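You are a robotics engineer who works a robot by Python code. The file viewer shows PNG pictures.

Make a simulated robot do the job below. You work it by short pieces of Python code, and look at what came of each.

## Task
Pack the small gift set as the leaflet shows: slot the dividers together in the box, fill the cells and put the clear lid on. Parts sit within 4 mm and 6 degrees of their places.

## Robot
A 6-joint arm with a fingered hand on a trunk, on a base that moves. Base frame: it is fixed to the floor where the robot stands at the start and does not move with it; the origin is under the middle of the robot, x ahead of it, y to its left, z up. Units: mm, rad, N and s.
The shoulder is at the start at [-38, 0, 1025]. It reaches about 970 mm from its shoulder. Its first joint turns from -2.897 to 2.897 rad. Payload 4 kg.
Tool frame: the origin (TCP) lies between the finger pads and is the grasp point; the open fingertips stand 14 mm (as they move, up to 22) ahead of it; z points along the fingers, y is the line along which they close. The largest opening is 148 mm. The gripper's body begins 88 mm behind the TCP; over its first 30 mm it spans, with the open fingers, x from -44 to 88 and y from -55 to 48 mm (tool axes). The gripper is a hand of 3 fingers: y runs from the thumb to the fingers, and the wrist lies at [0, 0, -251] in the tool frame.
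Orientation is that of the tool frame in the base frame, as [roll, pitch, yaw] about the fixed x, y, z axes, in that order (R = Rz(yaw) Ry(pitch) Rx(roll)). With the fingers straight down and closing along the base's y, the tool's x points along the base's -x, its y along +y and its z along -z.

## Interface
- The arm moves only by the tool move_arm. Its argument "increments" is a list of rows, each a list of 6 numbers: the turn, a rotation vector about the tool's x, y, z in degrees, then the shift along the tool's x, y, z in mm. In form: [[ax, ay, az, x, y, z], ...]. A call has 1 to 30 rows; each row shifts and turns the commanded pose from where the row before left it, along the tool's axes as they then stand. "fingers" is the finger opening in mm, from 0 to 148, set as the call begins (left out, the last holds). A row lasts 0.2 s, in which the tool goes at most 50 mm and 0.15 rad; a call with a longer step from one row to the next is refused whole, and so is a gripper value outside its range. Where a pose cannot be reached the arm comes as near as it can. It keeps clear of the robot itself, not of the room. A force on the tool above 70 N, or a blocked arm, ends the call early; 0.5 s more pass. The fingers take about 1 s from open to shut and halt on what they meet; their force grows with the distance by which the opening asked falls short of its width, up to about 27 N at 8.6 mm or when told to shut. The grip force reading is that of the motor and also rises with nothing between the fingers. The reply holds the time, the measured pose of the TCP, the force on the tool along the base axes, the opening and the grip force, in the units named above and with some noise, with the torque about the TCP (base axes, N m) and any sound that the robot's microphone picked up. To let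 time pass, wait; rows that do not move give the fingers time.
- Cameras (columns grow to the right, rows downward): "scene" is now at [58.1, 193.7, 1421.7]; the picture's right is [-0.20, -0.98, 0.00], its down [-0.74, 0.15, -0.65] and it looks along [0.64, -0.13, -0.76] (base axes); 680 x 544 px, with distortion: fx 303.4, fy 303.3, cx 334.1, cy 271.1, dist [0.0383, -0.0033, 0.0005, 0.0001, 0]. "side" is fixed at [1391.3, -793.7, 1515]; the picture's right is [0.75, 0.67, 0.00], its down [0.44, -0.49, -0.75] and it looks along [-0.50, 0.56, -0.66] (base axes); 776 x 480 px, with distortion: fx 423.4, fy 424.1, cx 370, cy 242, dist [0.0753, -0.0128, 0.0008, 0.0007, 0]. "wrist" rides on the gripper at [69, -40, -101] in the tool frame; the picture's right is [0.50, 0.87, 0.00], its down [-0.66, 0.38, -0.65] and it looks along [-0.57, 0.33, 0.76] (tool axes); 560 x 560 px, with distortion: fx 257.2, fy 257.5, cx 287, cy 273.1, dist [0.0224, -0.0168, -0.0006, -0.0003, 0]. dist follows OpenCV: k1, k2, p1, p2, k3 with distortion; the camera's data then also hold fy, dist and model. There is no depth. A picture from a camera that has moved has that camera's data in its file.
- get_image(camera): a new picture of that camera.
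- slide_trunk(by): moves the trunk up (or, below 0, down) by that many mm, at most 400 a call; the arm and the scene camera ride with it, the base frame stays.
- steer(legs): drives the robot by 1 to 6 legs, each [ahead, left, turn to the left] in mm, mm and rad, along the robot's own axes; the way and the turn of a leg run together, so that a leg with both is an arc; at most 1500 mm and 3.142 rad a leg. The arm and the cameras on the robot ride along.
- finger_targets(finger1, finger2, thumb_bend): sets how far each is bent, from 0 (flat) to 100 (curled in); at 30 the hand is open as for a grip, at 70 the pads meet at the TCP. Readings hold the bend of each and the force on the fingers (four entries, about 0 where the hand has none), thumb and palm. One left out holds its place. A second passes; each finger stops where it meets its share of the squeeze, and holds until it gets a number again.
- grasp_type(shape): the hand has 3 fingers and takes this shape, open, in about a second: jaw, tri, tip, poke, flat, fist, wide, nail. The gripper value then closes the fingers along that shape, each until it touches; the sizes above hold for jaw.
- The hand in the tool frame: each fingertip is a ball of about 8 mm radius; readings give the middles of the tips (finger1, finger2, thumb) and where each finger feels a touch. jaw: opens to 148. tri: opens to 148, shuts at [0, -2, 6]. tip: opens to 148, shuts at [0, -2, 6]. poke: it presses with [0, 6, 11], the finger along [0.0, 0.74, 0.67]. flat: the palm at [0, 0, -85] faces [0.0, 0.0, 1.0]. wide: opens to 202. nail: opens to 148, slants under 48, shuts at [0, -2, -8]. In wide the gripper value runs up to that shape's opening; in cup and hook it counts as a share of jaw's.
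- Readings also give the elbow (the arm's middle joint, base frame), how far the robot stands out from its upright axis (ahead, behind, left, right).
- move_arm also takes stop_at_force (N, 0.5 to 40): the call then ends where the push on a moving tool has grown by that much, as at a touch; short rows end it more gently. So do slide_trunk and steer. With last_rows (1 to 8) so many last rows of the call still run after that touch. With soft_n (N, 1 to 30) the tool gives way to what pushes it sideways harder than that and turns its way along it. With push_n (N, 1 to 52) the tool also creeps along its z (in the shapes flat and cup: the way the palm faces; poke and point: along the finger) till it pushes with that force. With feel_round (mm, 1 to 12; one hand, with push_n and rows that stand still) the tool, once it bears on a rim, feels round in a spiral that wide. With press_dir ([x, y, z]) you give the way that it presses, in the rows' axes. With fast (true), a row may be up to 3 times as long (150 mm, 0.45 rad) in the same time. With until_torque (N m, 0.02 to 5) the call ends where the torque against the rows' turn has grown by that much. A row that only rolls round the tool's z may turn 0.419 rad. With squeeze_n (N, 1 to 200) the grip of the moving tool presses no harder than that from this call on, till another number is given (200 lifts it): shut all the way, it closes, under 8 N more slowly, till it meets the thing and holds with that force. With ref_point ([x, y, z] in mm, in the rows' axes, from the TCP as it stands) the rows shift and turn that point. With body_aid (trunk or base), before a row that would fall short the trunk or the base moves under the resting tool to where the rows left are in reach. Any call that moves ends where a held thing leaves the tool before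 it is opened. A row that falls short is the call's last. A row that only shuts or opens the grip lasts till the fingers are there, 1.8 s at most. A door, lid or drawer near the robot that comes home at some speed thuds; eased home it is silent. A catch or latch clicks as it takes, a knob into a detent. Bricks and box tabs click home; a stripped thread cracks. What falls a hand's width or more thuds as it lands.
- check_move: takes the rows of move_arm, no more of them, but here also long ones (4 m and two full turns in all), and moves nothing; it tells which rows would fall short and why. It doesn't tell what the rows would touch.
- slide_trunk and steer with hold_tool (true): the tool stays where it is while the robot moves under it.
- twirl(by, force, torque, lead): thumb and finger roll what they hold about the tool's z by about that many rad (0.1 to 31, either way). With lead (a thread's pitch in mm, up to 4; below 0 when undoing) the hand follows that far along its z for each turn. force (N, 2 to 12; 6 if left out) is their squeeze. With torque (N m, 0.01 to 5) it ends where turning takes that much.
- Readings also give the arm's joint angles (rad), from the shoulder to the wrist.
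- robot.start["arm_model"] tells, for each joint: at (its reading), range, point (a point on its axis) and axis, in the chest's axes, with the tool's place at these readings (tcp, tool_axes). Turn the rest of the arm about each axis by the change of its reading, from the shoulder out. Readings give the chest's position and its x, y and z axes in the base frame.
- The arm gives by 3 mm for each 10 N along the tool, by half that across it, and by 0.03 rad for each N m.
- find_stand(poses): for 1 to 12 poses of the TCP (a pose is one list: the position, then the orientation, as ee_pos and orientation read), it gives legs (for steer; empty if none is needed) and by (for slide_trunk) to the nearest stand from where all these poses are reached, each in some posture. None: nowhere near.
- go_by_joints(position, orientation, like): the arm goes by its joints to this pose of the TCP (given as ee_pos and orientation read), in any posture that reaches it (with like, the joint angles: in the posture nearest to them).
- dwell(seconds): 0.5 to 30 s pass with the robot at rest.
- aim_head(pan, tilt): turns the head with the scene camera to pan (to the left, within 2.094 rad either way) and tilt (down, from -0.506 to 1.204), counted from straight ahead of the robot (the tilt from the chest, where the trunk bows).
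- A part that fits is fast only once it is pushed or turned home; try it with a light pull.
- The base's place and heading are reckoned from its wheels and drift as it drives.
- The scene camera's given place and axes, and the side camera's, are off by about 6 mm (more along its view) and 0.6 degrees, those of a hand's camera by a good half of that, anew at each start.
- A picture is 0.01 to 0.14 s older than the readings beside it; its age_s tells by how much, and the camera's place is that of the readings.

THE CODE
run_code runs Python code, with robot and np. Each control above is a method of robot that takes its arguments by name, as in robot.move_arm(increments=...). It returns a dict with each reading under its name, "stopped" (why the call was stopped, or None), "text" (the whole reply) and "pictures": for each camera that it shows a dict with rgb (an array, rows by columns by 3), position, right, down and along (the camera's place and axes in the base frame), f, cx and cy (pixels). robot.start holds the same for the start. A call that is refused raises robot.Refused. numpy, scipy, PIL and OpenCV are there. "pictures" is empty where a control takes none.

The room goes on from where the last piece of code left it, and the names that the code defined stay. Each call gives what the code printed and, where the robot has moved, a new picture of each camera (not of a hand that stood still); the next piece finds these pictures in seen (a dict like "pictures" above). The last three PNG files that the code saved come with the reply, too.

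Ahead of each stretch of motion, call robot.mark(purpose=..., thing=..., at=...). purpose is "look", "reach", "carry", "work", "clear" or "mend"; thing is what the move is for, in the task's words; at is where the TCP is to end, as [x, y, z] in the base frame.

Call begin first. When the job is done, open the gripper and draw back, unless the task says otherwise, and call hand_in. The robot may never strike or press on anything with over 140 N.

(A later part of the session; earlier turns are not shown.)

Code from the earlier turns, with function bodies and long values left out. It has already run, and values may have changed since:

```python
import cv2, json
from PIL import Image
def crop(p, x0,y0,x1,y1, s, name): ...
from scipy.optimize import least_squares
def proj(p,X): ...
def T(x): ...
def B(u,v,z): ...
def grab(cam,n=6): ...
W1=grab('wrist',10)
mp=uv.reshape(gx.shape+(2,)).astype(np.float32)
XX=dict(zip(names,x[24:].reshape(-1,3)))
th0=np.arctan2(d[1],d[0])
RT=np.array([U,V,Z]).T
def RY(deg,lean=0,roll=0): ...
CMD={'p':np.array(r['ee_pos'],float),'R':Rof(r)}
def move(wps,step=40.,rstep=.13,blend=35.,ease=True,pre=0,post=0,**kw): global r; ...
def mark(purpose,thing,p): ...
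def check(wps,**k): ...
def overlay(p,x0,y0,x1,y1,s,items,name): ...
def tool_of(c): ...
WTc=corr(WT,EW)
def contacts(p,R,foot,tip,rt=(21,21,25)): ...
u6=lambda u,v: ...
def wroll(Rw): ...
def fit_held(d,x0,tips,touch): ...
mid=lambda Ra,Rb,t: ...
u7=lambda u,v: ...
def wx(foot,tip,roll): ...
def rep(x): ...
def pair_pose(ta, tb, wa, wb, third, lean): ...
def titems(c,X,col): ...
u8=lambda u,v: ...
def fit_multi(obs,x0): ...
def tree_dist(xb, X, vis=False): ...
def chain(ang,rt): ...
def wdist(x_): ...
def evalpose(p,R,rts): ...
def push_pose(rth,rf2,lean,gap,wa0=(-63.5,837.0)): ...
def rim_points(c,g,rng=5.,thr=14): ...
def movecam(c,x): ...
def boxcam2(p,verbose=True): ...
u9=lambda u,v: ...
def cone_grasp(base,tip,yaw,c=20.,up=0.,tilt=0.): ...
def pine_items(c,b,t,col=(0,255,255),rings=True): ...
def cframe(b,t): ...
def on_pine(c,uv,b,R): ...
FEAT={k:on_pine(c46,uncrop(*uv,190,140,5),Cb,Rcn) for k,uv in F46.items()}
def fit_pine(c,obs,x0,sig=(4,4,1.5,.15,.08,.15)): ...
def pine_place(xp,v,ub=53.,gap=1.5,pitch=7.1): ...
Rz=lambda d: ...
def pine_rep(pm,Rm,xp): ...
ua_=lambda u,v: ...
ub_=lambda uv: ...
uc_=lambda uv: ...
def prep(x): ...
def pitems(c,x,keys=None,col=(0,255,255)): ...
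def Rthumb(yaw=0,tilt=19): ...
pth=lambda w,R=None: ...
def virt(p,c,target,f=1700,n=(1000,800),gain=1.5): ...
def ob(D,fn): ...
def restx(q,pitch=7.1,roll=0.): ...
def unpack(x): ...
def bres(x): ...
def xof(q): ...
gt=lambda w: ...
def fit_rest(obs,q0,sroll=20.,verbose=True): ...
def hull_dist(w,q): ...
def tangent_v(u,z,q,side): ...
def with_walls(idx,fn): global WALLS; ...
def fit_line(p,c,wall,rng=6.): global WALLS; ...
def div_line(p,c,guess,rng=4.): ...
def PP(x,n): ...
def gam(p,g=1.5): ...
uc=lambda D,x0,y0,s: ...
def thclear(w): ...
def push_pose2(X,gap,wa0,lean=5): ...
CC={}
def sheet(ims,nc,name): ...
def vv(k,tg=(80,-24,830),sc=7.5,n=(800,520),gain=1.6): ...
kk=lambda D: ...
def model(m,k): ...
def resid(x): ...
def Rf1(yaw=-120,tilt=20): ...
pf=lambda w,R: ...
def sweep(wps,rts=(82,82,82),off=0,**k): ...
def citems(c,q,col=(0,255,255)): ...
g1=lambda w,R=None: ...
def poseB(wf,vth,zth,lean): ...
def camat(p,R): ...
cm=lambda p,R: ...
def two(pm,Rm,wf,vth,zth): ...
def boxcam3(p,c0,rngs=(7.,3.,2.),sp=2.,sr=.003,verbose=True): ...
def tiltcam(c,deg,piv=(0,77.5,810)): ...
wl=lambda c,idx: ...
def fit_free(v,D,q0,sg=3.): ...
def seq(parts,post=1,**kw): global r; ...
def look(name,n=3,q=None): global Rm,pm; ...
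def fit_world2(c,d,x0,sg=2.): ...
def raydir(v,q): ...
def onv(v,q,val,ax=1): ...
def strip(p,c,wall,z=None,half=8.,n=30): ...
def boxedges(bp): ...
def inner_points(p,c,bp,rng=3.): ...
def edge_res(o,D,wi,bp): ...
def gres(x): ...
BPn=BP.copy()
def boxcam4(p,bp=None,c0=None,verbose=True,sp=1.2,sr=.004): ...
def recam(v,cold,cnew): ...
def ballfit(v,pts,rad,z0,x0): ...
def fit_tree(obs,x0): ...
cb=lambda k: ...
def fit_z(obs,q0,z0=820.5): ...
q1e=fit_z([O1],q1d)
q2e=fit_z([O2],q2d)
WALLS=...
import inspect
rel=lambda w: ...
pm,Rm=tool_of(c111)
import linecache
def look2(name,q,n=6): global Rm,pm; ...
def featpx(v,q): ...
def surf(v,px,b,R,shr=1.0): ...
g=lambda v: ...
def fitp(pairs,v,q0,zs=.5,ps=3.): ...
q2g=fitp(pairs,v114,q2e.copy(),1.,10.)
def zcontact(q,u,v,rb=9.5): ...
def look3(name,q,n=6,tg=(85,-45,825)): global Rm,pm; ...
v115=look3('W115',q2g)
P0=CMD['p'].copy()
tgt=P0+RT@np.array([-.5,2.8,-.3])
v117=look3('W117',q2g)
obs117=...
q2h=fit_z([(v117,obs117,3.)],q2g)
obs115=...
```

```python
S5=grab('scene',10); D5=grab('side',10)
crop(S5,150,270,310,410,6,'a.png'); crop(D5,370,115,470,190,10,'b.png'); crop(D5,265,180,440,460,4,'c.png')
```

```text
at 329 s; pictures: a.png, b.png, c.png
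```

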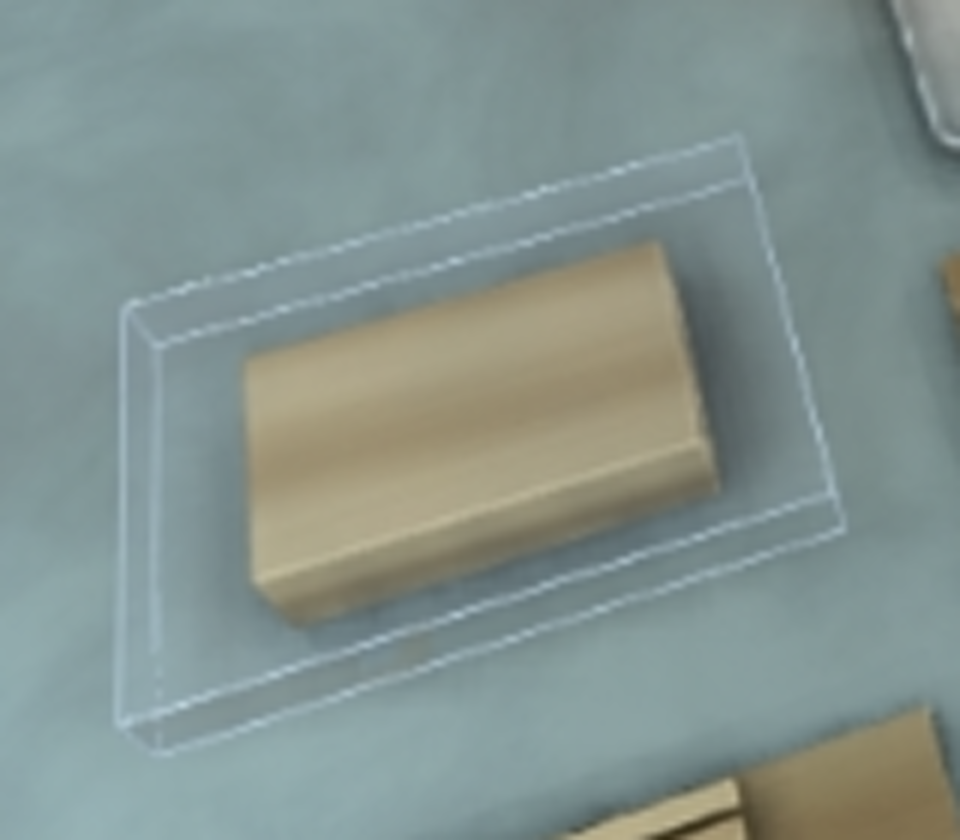

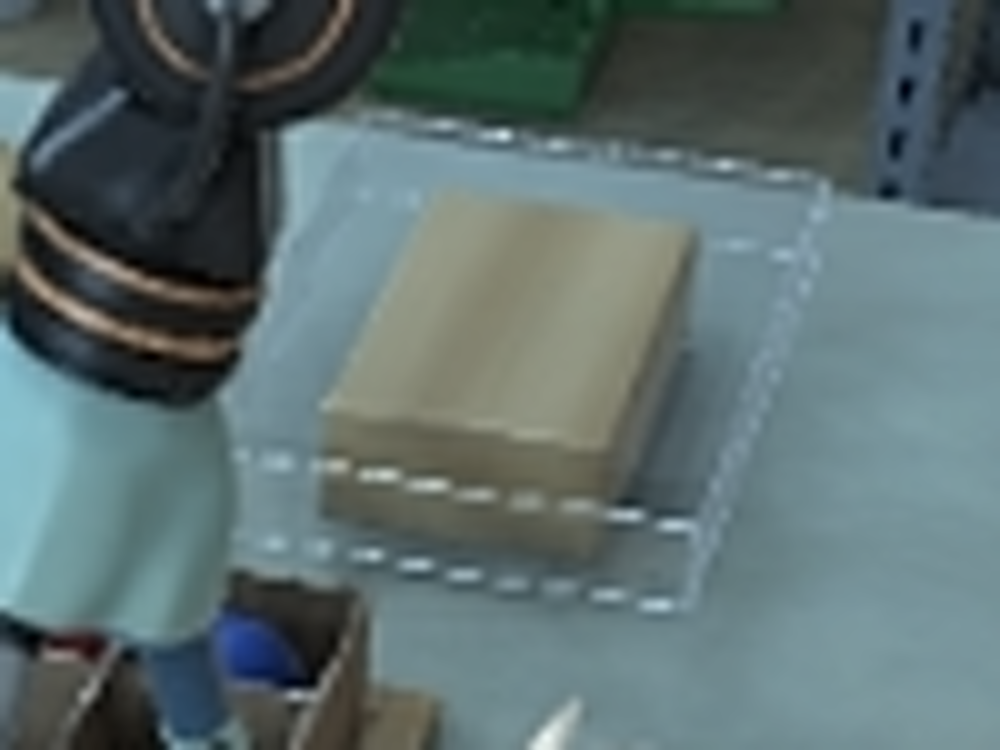

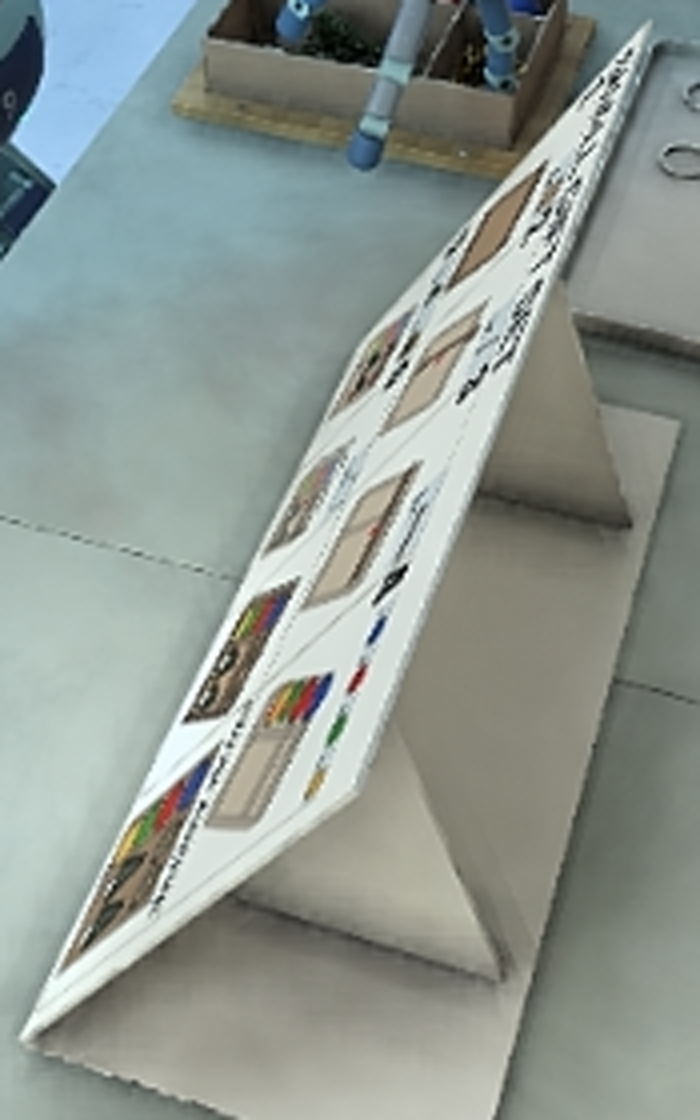

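```python
P0=CMD['p'].copy(); Rq=CMD['R'].copy(); off2=P0-pm
wps=[(P0+RT@np.array([-.3,-1.2,5]),Rq),(P0+RT@np.array([-1,-1,40]),Rq),(B(28,35,935),RY(-72))]
rows=[]
print(check(wps,step=30,blend=12))
sweep(wps,off=off2,step=30,blend=12)
Rpick=RY(0); Rplace=RY(-90)
print(check(wps+[(B(114.7,220,900),Rpick),(B(114.7,220,836),Rpick),(B(114.7,220,900),Rpick),(B(-46,1,905),Rplace),(B(-46,1,850),Rplace)],step=60,rstep=.3,ease=False))
```

```text
every row is in reach
fingertips at the last pose, as now bent (base frame): [[703.0, 64.0, 927.0], [799.0, -41.0, 927.0], [661.0, -72.0, 928.0]]
[  39. -108.  881.] {'f1': (2.8, 837.3), 'f2': (106.6, 878.2), 'th': (23.7, 878.7)}
[  38. -105.  907.] {'f1': (14.2, 864.0), 'f2': (116.8, 904.7), 'th': (50.3, 905.3)}
[ 36. -85. 914.] {'f1': (27.1, 874.9), 'f2': (100.0, 908.4), 'th': (56.9, 911.1)}
[ 35. -63. 918.] {'f1': (35.2, 883.0), 'f2': (81.4, 909.4), 'th': (62.5, 913.5)}
[ 33. -40. 922.] {'f1': (38.2, 891.2), 'f2': (66.4, 910.8), 'th': (69.6, 915.4)}
[ 32. -18. 926.] {'f1': (48.0, 899.5), 'f2': (58.7, 912.7), 'th': (74.5, 916.9)}
[ 30.   5. 930.] {'f1': (53.0, 907.8), 'f2': (61.5, 915.0), 'th': (69.7, 918.0)}
[ 29.  27. 934.] {'f1': (67.2, 916.0), 'f2': (67.2, 917.8), 'th': (66.7, 918.7)}
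[ 28.  35. 935.] {'f1': (73.5, 918.9), 'f2': (67.7, 918.9), 'th': (66.1, 918.9)}
every row is in reach
fingertips at the last pose, as now bent (base frame): [[676.0, 3.0, 842.0], [734.0, -126.0, 843.0], [594.0, -113.0, 843.0]]
at 329 s; pictures: scene, wrist, side
```

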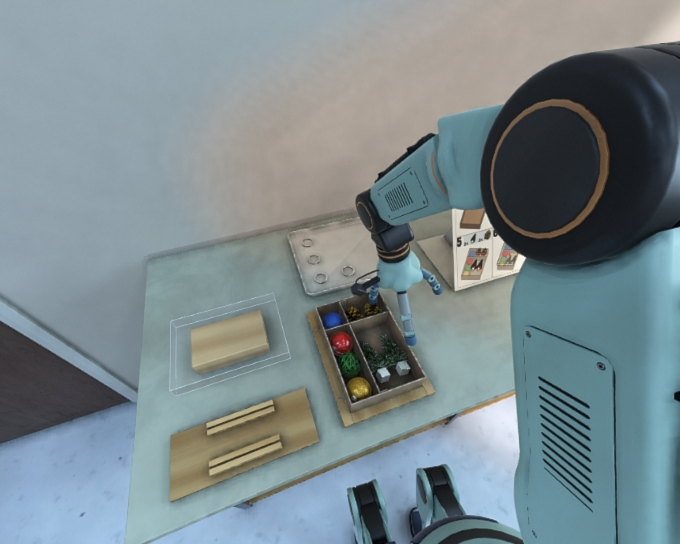

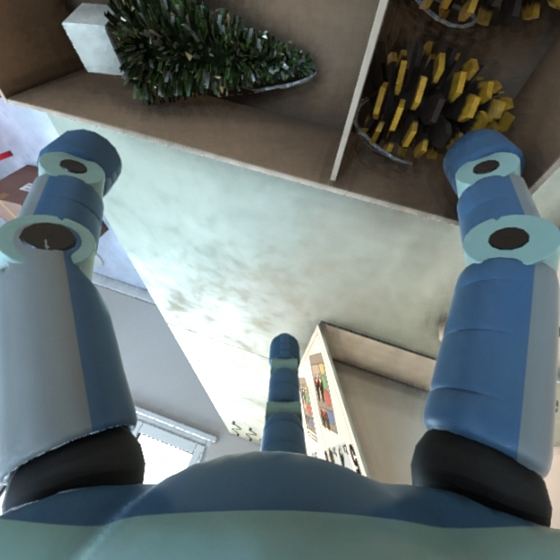

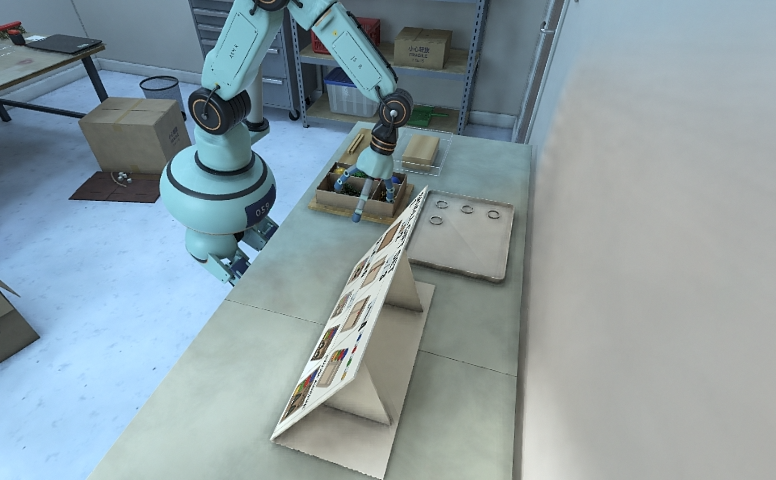

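```python
pe=B(30,20,915)
mark('clear','pine cone',pe)
seq([([(P0+RT@np.array([-.3,-1.2,5]),Rq)],3,.1,0),([(P0+RT@np.array([-1,-1,38]),Rq),(pe,RY(-76))],28,.13,12)],post=2)
W118=grab('wrist',10); c118=boxcam4(W118); CC['W118']=c118; pm,Rm=tool_of(c118); print(T(pm),RT.T@(CMD['p']-pm))
v118=virt(W118,c118,(80,-27,820),f=1500); overlay(v118,0,0,1000,800,1,citems(v118,q2h)+citems(v118,q1e),'a.png')
Image.fromarray(np.clip(255*(W118['rgb']/255.)**(1/1.4),0,255).astype(np.uint8)).resize((1120,1120),Image.BICUBIC).save('b.png')
```

```text
t 331.0 tcp [ 29.19  20.34 912.4 ] err [-0.81  0.34 -2.6 ] rot err [-0.29, 0.2, 0.35] F [ 0.13  0.27 -0.2 ] M [-0.02, -0.02, 0.01] w 147.4 grip 0.1 [0.0, 0.1, 0.1, 0.0, 0.0, 0.0] tips [[71.0, 41.4, 6.1], [-70.6, 39.4, 6.3], [0.0, -81.9, 5.8]] j [-0.255, 0.098, 0.0, 2.063, -0.072, 0.806, -0.084] stopped None
   > mean force: [-0.05, 0.18, -0.2]
   > joints allow a turn about the tool's z of: [2.967, -2.793]
cam shift [ 0.2 -1.   0.9] rot [0.11 0.21 0.07] {0: (19, -0.15), 1: (46, -0.06), 2: (33, 0.13), 3: (37, 0.1)}
[ 28.45  20.83 911.89] [ 1.55 -0.83  3.11]
at 331 s; pictures: scene, wrist, side, a.png, b.png
```

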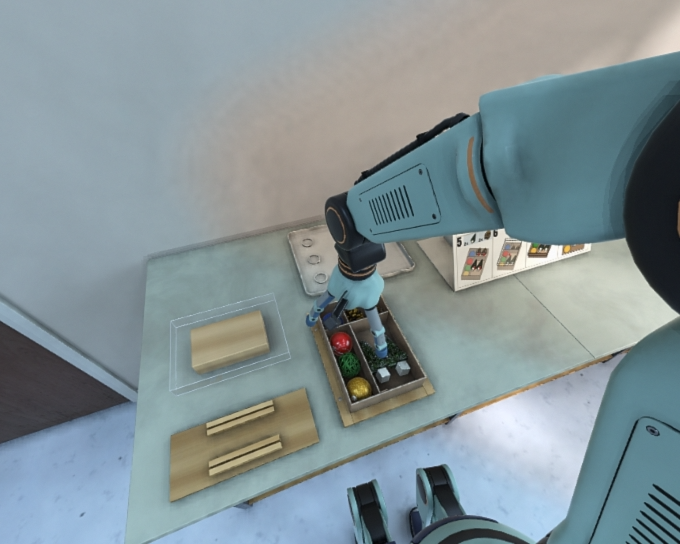

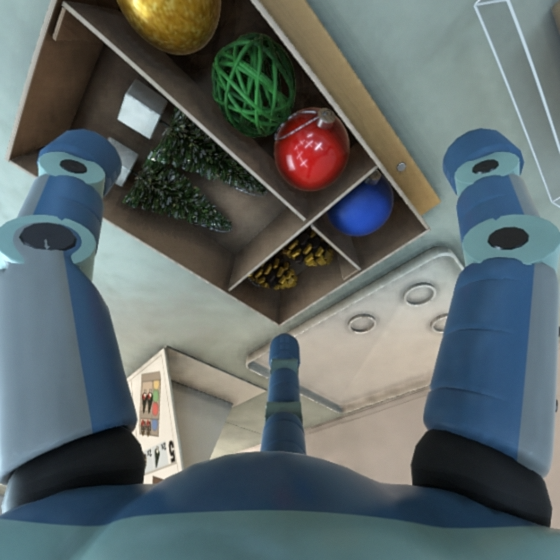

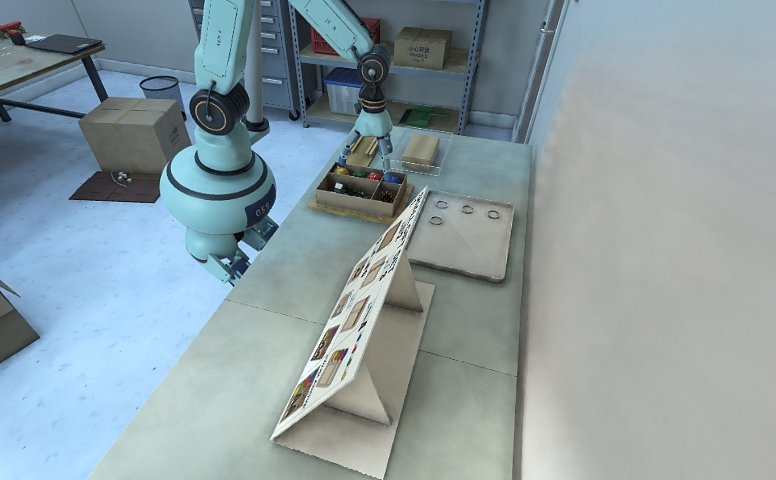

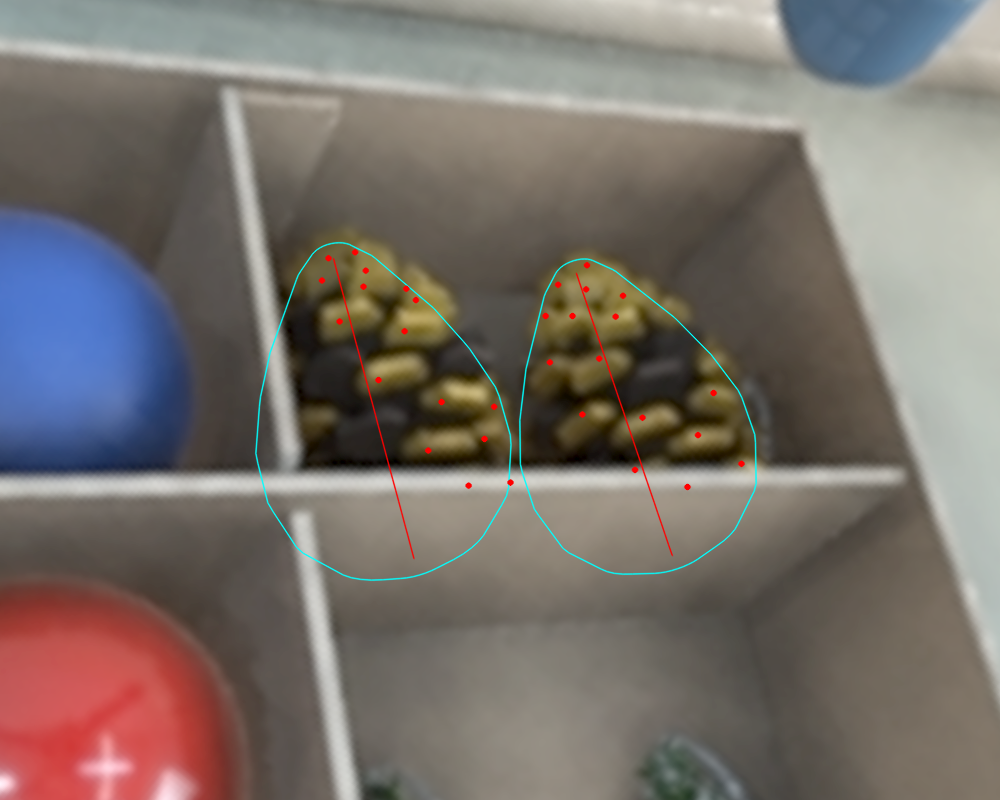

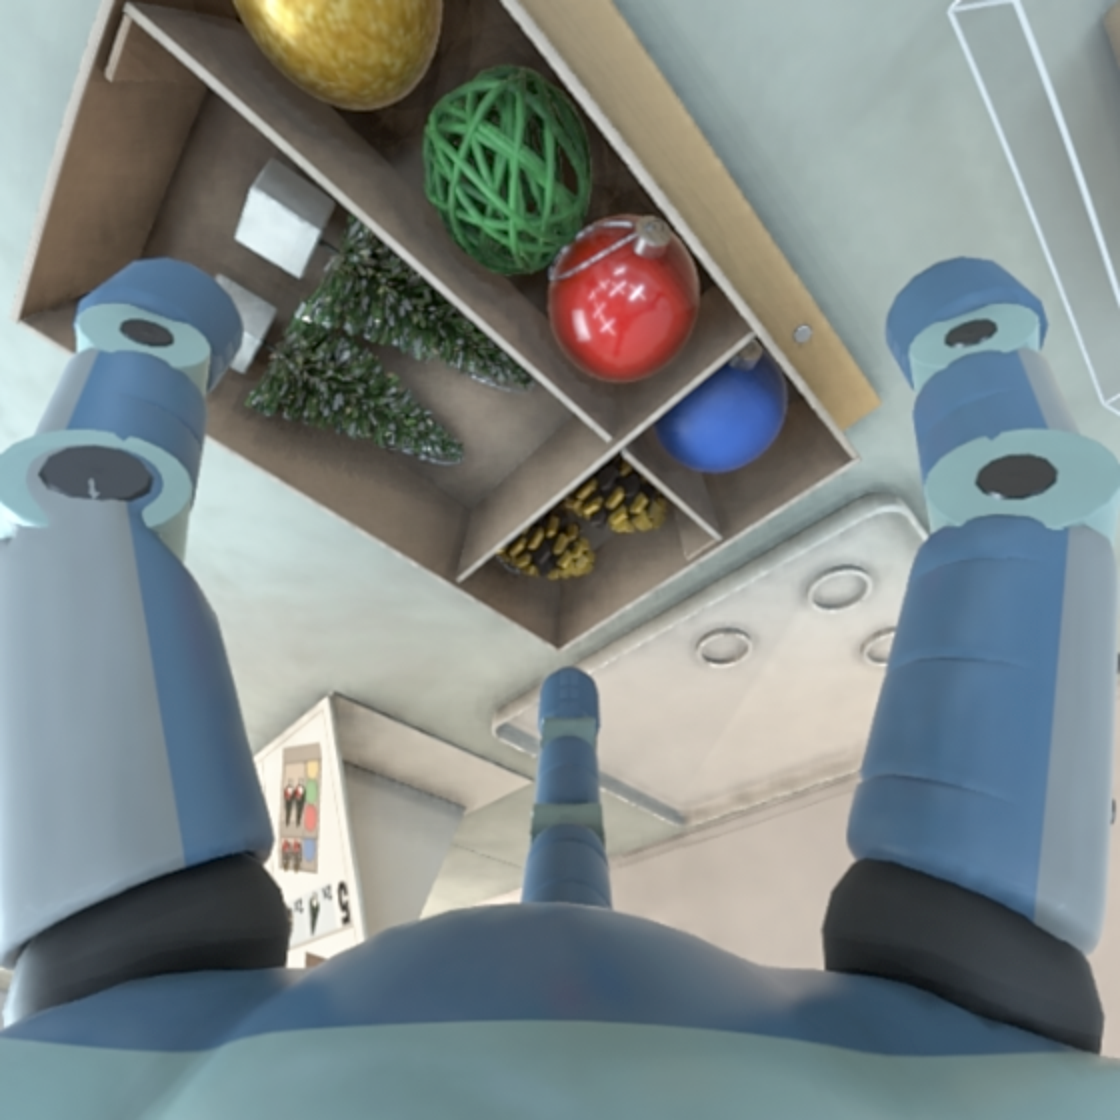

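```python
ims=[]
for nm in ('W107','W108','W118'):
    W=globals()[nm]; c=boxcam4(W); CC[nm+'b']=c; d=np.linalg.norm(B(80,-27,820)-c['position']); print(nm,T(c['position']).round(0),d)
    v=virt(W,c,(80,-27,820),f=8.5*d,n=(1100,750),gain=1.7); globals()['vv'+nm]=v
    overlay(v,0,0,1100,750,1,citems(v,q1e)+(citems(v,q2h) if nm=='W118' else citems(v,q2e)),'o_'+nm+'.png')
```

```text
cam shift [ 0.5 -1.1  0.3] rot [-0.06 -0.01  0.03] {0: (2, 0.07), 3: (38, -0.1)}
W107 [ 51.  39. 945.] 144.75008333012852
cam shift [-0.1  0.1  0.5] rot [0.06 0.04 0.09] {0: (38, -0.04), 1: (46, 0.0), 2: (46, -0.0), 3: (46, -0.02)}
W108 [  20.   76. 1044.] 253.63430393537342
cam shift [ 0.2 -1.   0.9] rot [0.11 0.21 0.07] {0: (19, -0.15), 1: (46, -0.06), 2: (33, 0.13), 3: (37, 0.1)}
W118 [ -22.   76. 1009.] 238.29654260107236
at 331 s; pictures: o_W107.png, o_W108.png, o_W118.png
```

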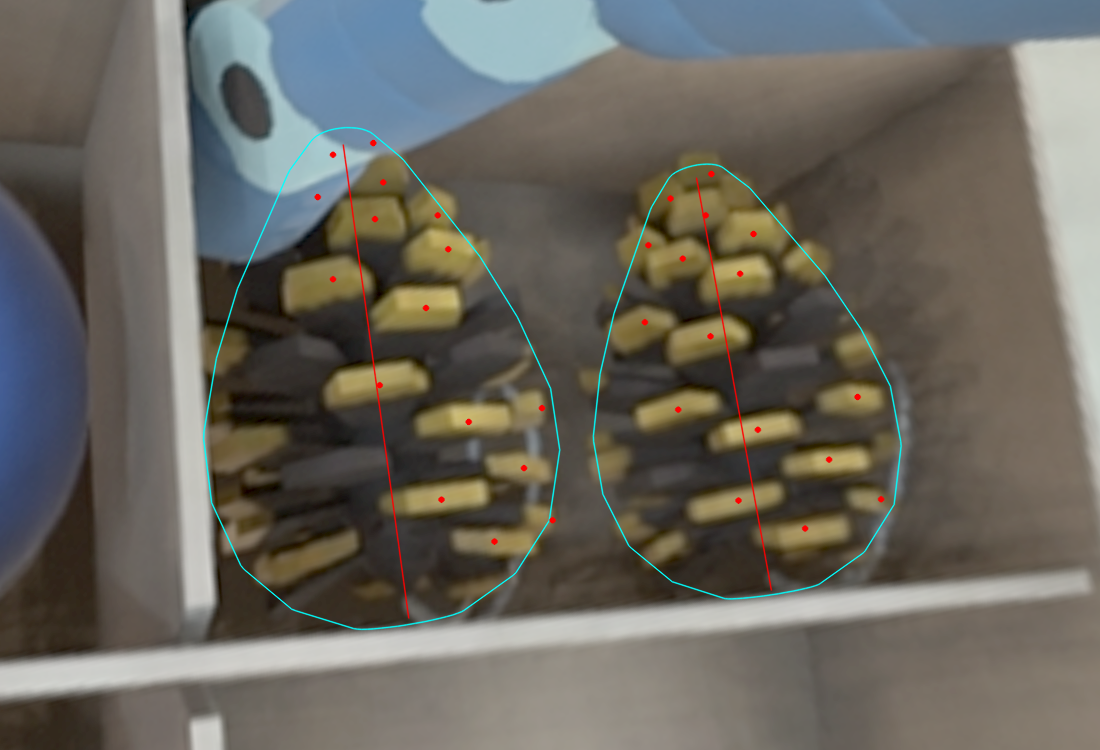

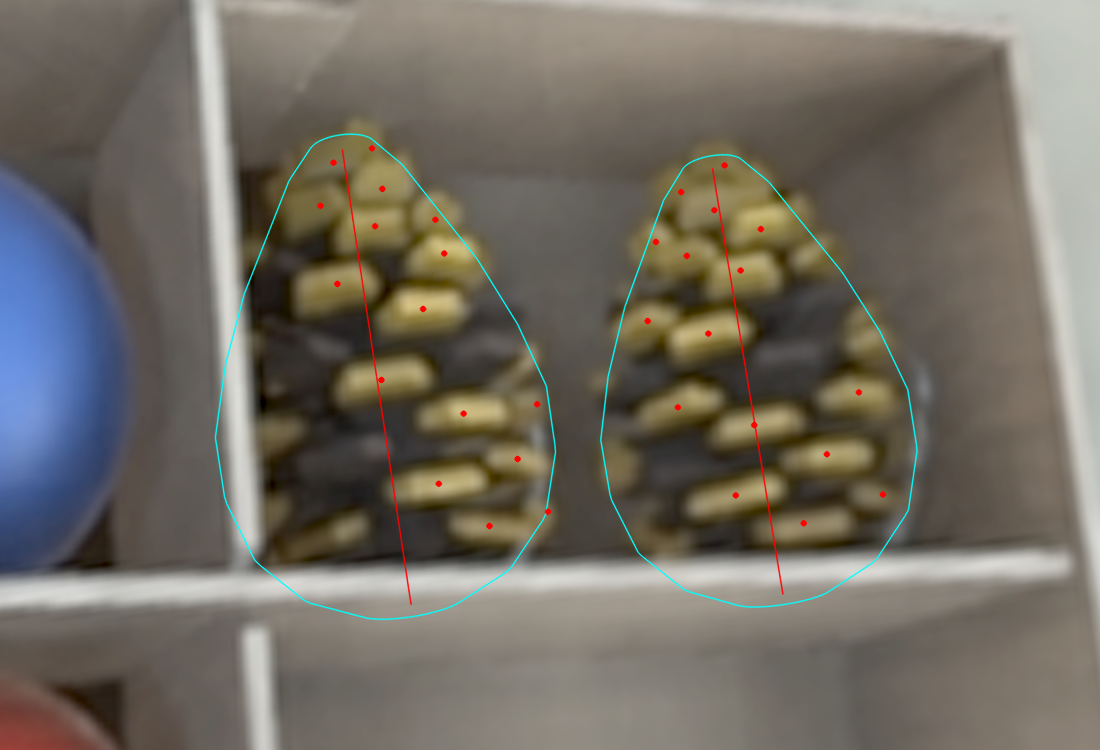

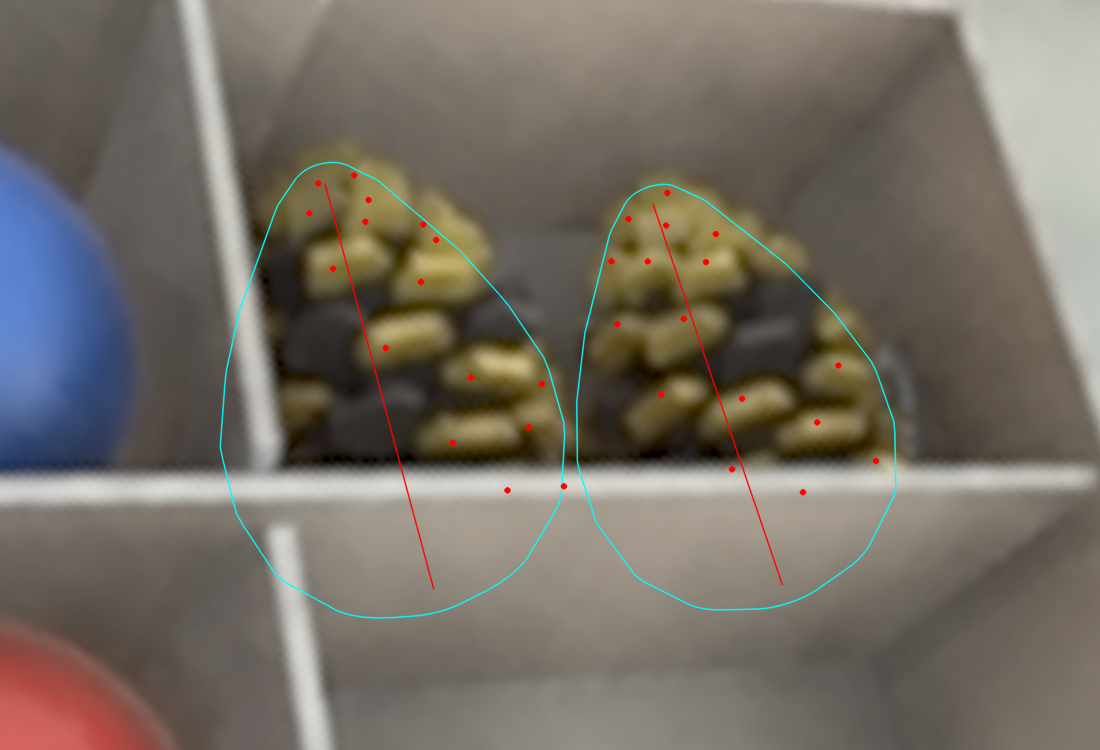

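```python
tiles=[]
for nm in ('W109','W111','W114','W115','W116','W117'):
    W=globals()[nm]; c=boxcam4(W,verbose=False); d=np.linalg.norm(B(72,-20,825)-c['position'])
    v=virt(W,c,(72,-20,825),f=9*d,n=(380,560),gain=1.8)
    overlay(v,0,0,380,560,1,citems(v,q1e),'t.png'); tiles.append(np.array(Image.open('t.png')))
Image.fromarray(np.vstack([np.hstack(tiles[:3]),np.hstack(tiles[3:])])).save('a.png')
for nm in ('W107','W108','W118'):
    W=globals()[nm]; c=CC[nm+'b']
    for k in (4,5):
        Q=fit_line(W,c,WALLS[k],4.); print(nm,k,np.round(Q[::max(1,len(Q)//6),:2],1).tolist())
S6=grab('scene',10); D6=grab('side',10)
a=cv2.resize(D6['rgb'][150:230,300:420],None,fx=9,fy=9,interpolation=cv2.INTER_CUBIC); Image.fromarray(np.clip(255*(a/255.)**(1/1.6),0,255).astype(np.uint8)).save('b.png')
import os; os.remove('t.png')
```

```text
W107 4 [[-78.2, 19.9], [-48.5, 22.6], [-18.8, 20.4], [10.9, 20.6], [40.6, 20.8], [75.3, 21.3]]
W107 5 [[51.5, 49.4], [51.2, 32.5], [51.0, 15.7], [50.7, -1.2], [50.5, -18.0], [50.3, -34.9], [50.1, -51.8]]
W108 4 [[-93.1, 19.5], [-63.4, 19.8], [-33.7, 20.0], [-3.9, 20.2], [25.8, 20.4], [60.5, 20.7], [90.2, 20.9]]
W108 5 [[51.6, 66.3], [51.3, 46.0], [51.0, 25.8], [50.7, 5.6], [50.4, -14.7], [50.1, -34.9], [49.9, -55.1]]
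W118 4 [[-93.1, 19.8], [-63.4, 20.0], [-33.7, 20.2], [-3.9, 20.4], [25.8, 20.4], [60.5, 20.7], [90.2, 20.9]]
W118 5 [[51.7, 66.3], [51.2, 46.0], [51.0, 25.8], [50.6, 5.6], [50.4, -14.7], [50.1, -34.9], [49.9, -55.1]]
at 331 s; pictures: a.png, b.png
```

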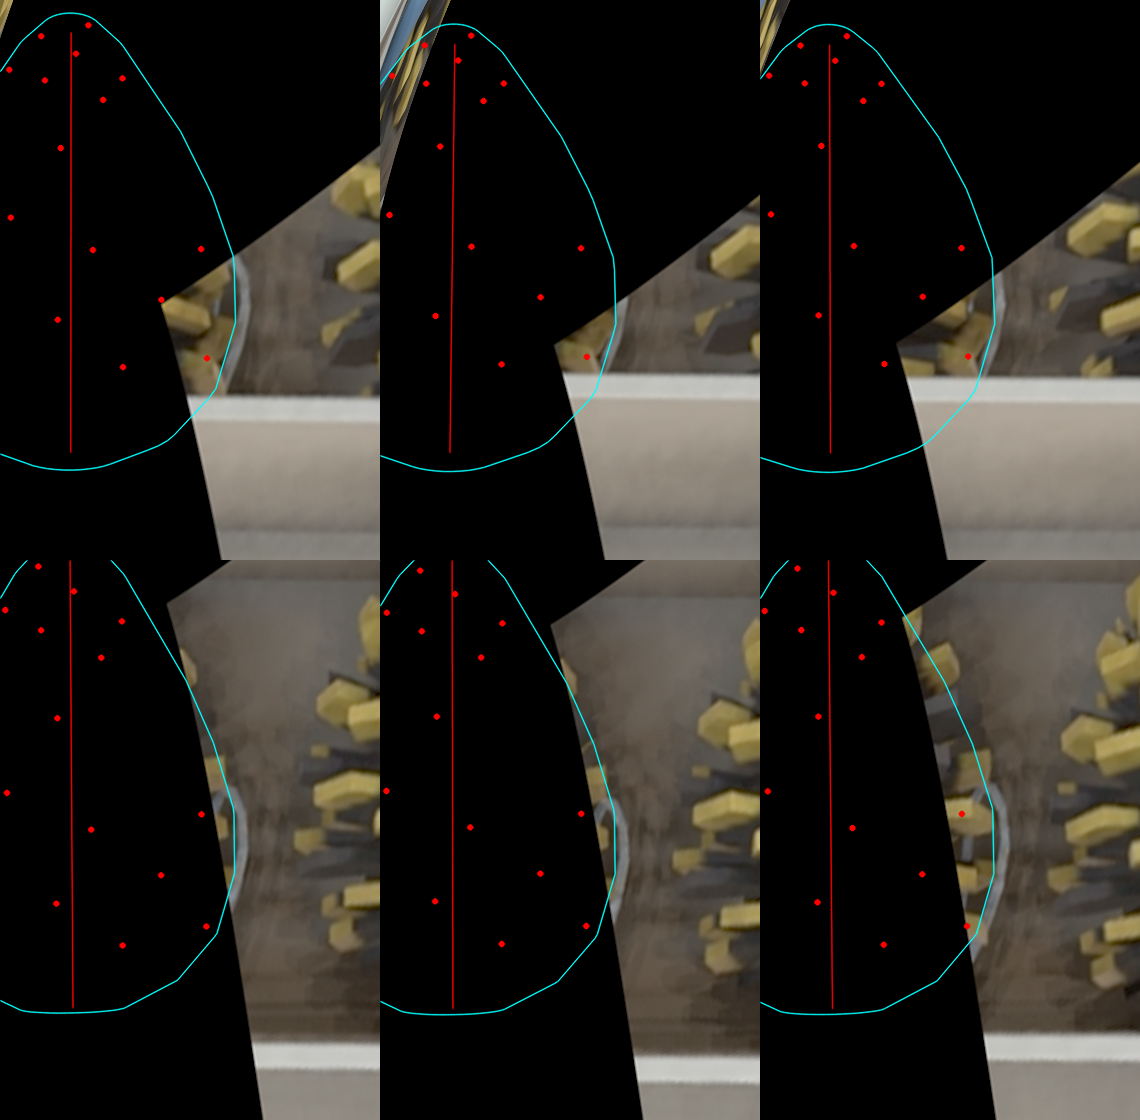

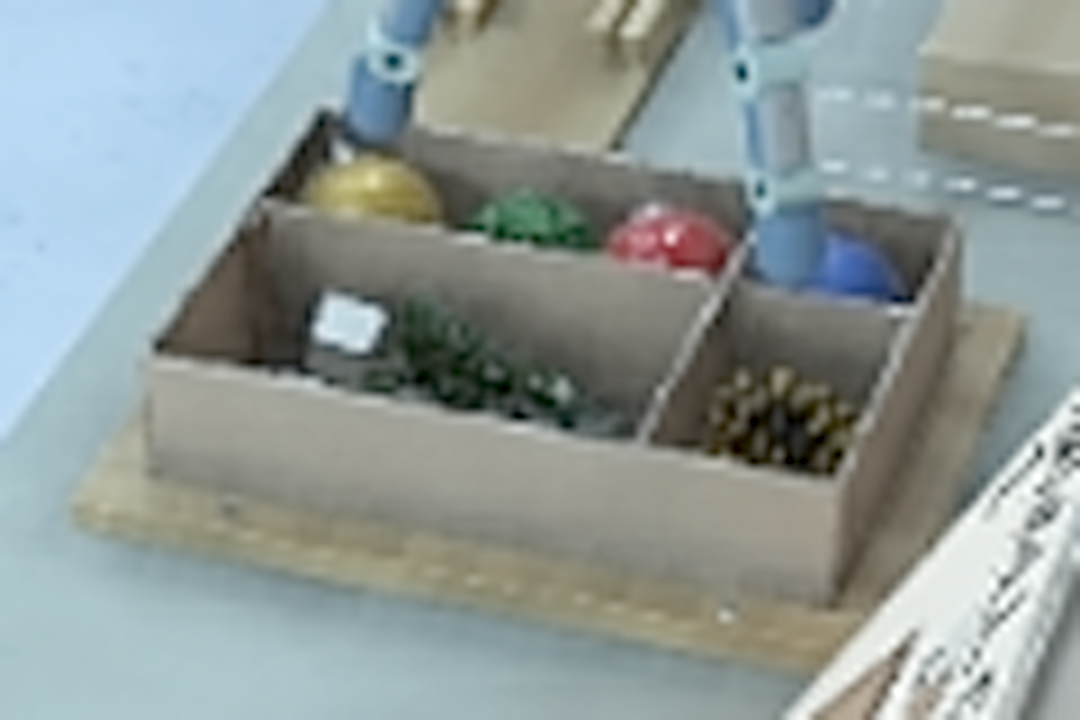

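```python
O={'I':[(377,383),(385,380),(405,338)],'K':[(462,420),(462,414),(490,367)],'L':[(435,497),(437,484),(468,432)],'G':[(420,307),(423,310),(435,273)],'H':[(327,283),(335,286),(348,262)]}
vs=[vvW107,vvW108,vvW118]
b,R=restx(q1e[:4],7.1+q1e[4],q1e[5])
for k,px in O.items():
    X0=b+R@FEAT[k]
    s=least_squares(lambda X:np.concatenate([proj(v,[X])[0]-np.array(p) for v,p in zip(vs,px)]),X0)
    print(k,T(X0).round(1),T(s.x).round(1),s.fun.round(0))
# the older frames of W118 may be blurred: take a new one
W119=grab('wrist',12); c119=boxcam4(W119); CC['W119']=c119
d=np.linalg.norm(B(80,-27,820)-c119['position']); vv119=virt(W119,c119,(80,-27,820),f=8.5*d,n=(1100,750),gain=1.7)
overlay(vv119,0,0,1100,750,1,citems(vv119,q1e)+citems(vv119,q2h),'a.png')
Image.fromarray(vv119['rgb']).save('b.png')
```

```text
I [ 83.4  -6.  835. ] [ 74.8  -0.1 838. ] [  9.   3.   2.  -1. -13.  -1.]
K [ 71.8  -9.5 834.8] [ 71.1  -8.5 838.2] [ 11.   2.   4.  -2. -16.   1.]
L [ 64.2  -6.  834.5] [ 63.8  -5.1 837.7] [  9.   3.   3.  -3. -13.   1.]
G [ 90.8 -10.3 831.8] [ 82.1  -4.7 838.9] [  9.   2.   2.  -1. -11.  -0.]
H [ 87.5   2.  830.7] [ 85.4   3.6 835.7] [  7.   1.   4.   2. -12.  -2.]
cam shift [ 0.2 -1.   0.9] rot [0.11 0.2  0.07] {0: (19, -0.15), 1: (46, -0.05), 2: (33, 0.12), 3: (37, 0.11)}
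at 331 s; pictures: a.png, b.png
```

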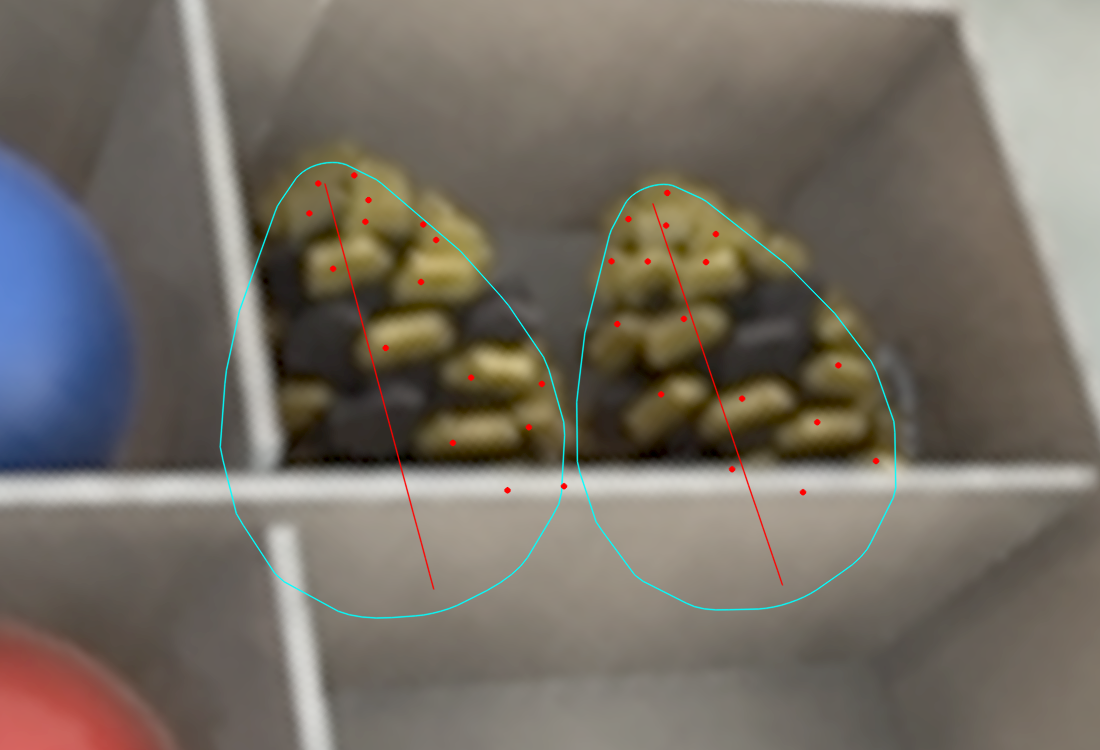

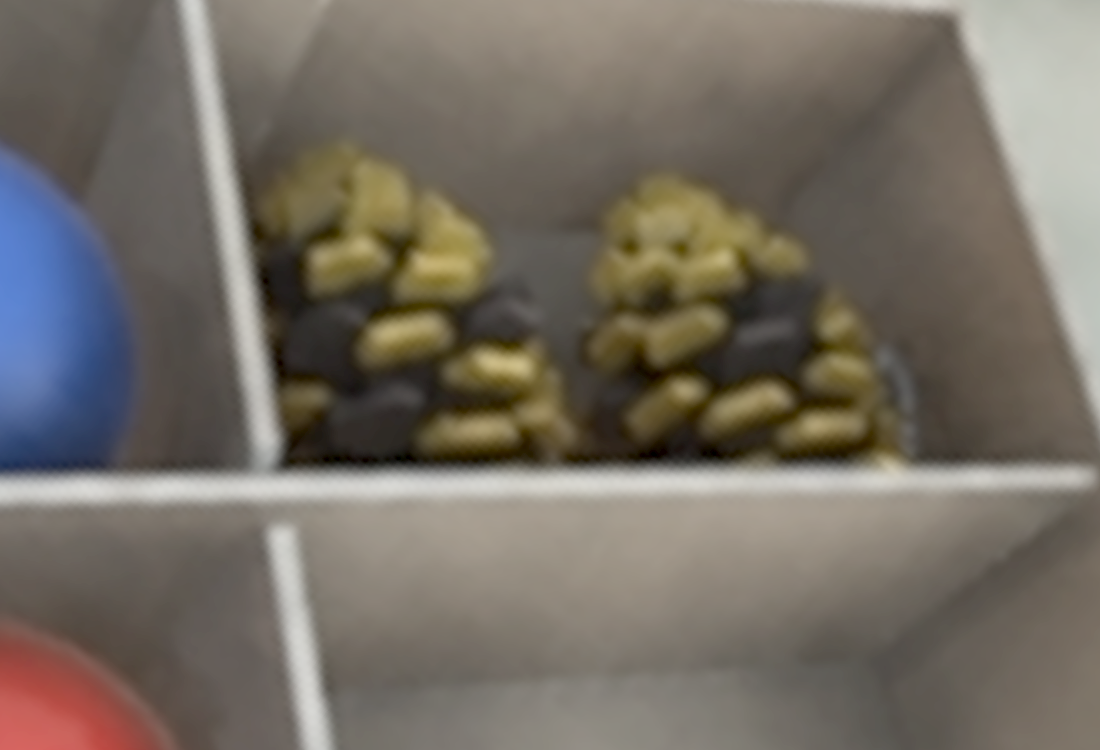

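```python
G=globals()
ks=[k for k in linecache.cache if k.startswith('code')]
s_=5; Wd,Ht=154,220; m_=15
im=cv2.remap(W1['rgb'],mp[...,0],mp[...,1],cv2.INTER_LANCZOS4)
im=np.clip((im.astype(float)-30)*1.4,0,255).astype(np.uint8); im0=im.copy()
for v in range(-80,81,20):
    x=int((m_+Wd/2-v)*s_); cv2.line(im,(x,0),(x,im.shape[0]),(0,255,255),1); cv2.putText(im,str(v),(x+2,15),0,.5,(0,0,0),1)
for u in range(-100,101,20):
    y=int((m_+Ht/2-u)*s_); cv2.line(im,(0,y),(im.shape[1],y),(0,255,255),1); cv2.putText(im,str(u),(2,y-2),0,.5,(0,0,0),1)
Image.fromarray(im).save('a.png')
Image.fromarray(W1['rgb']).rotate(180).resize((1120,1120),Image.BICUBIC).save('b.png')
print(T(W1['position']))
```

```text
[-265.65 -426.35 1218.5 ]
at 331 s; pictures: a.png, b.png
```

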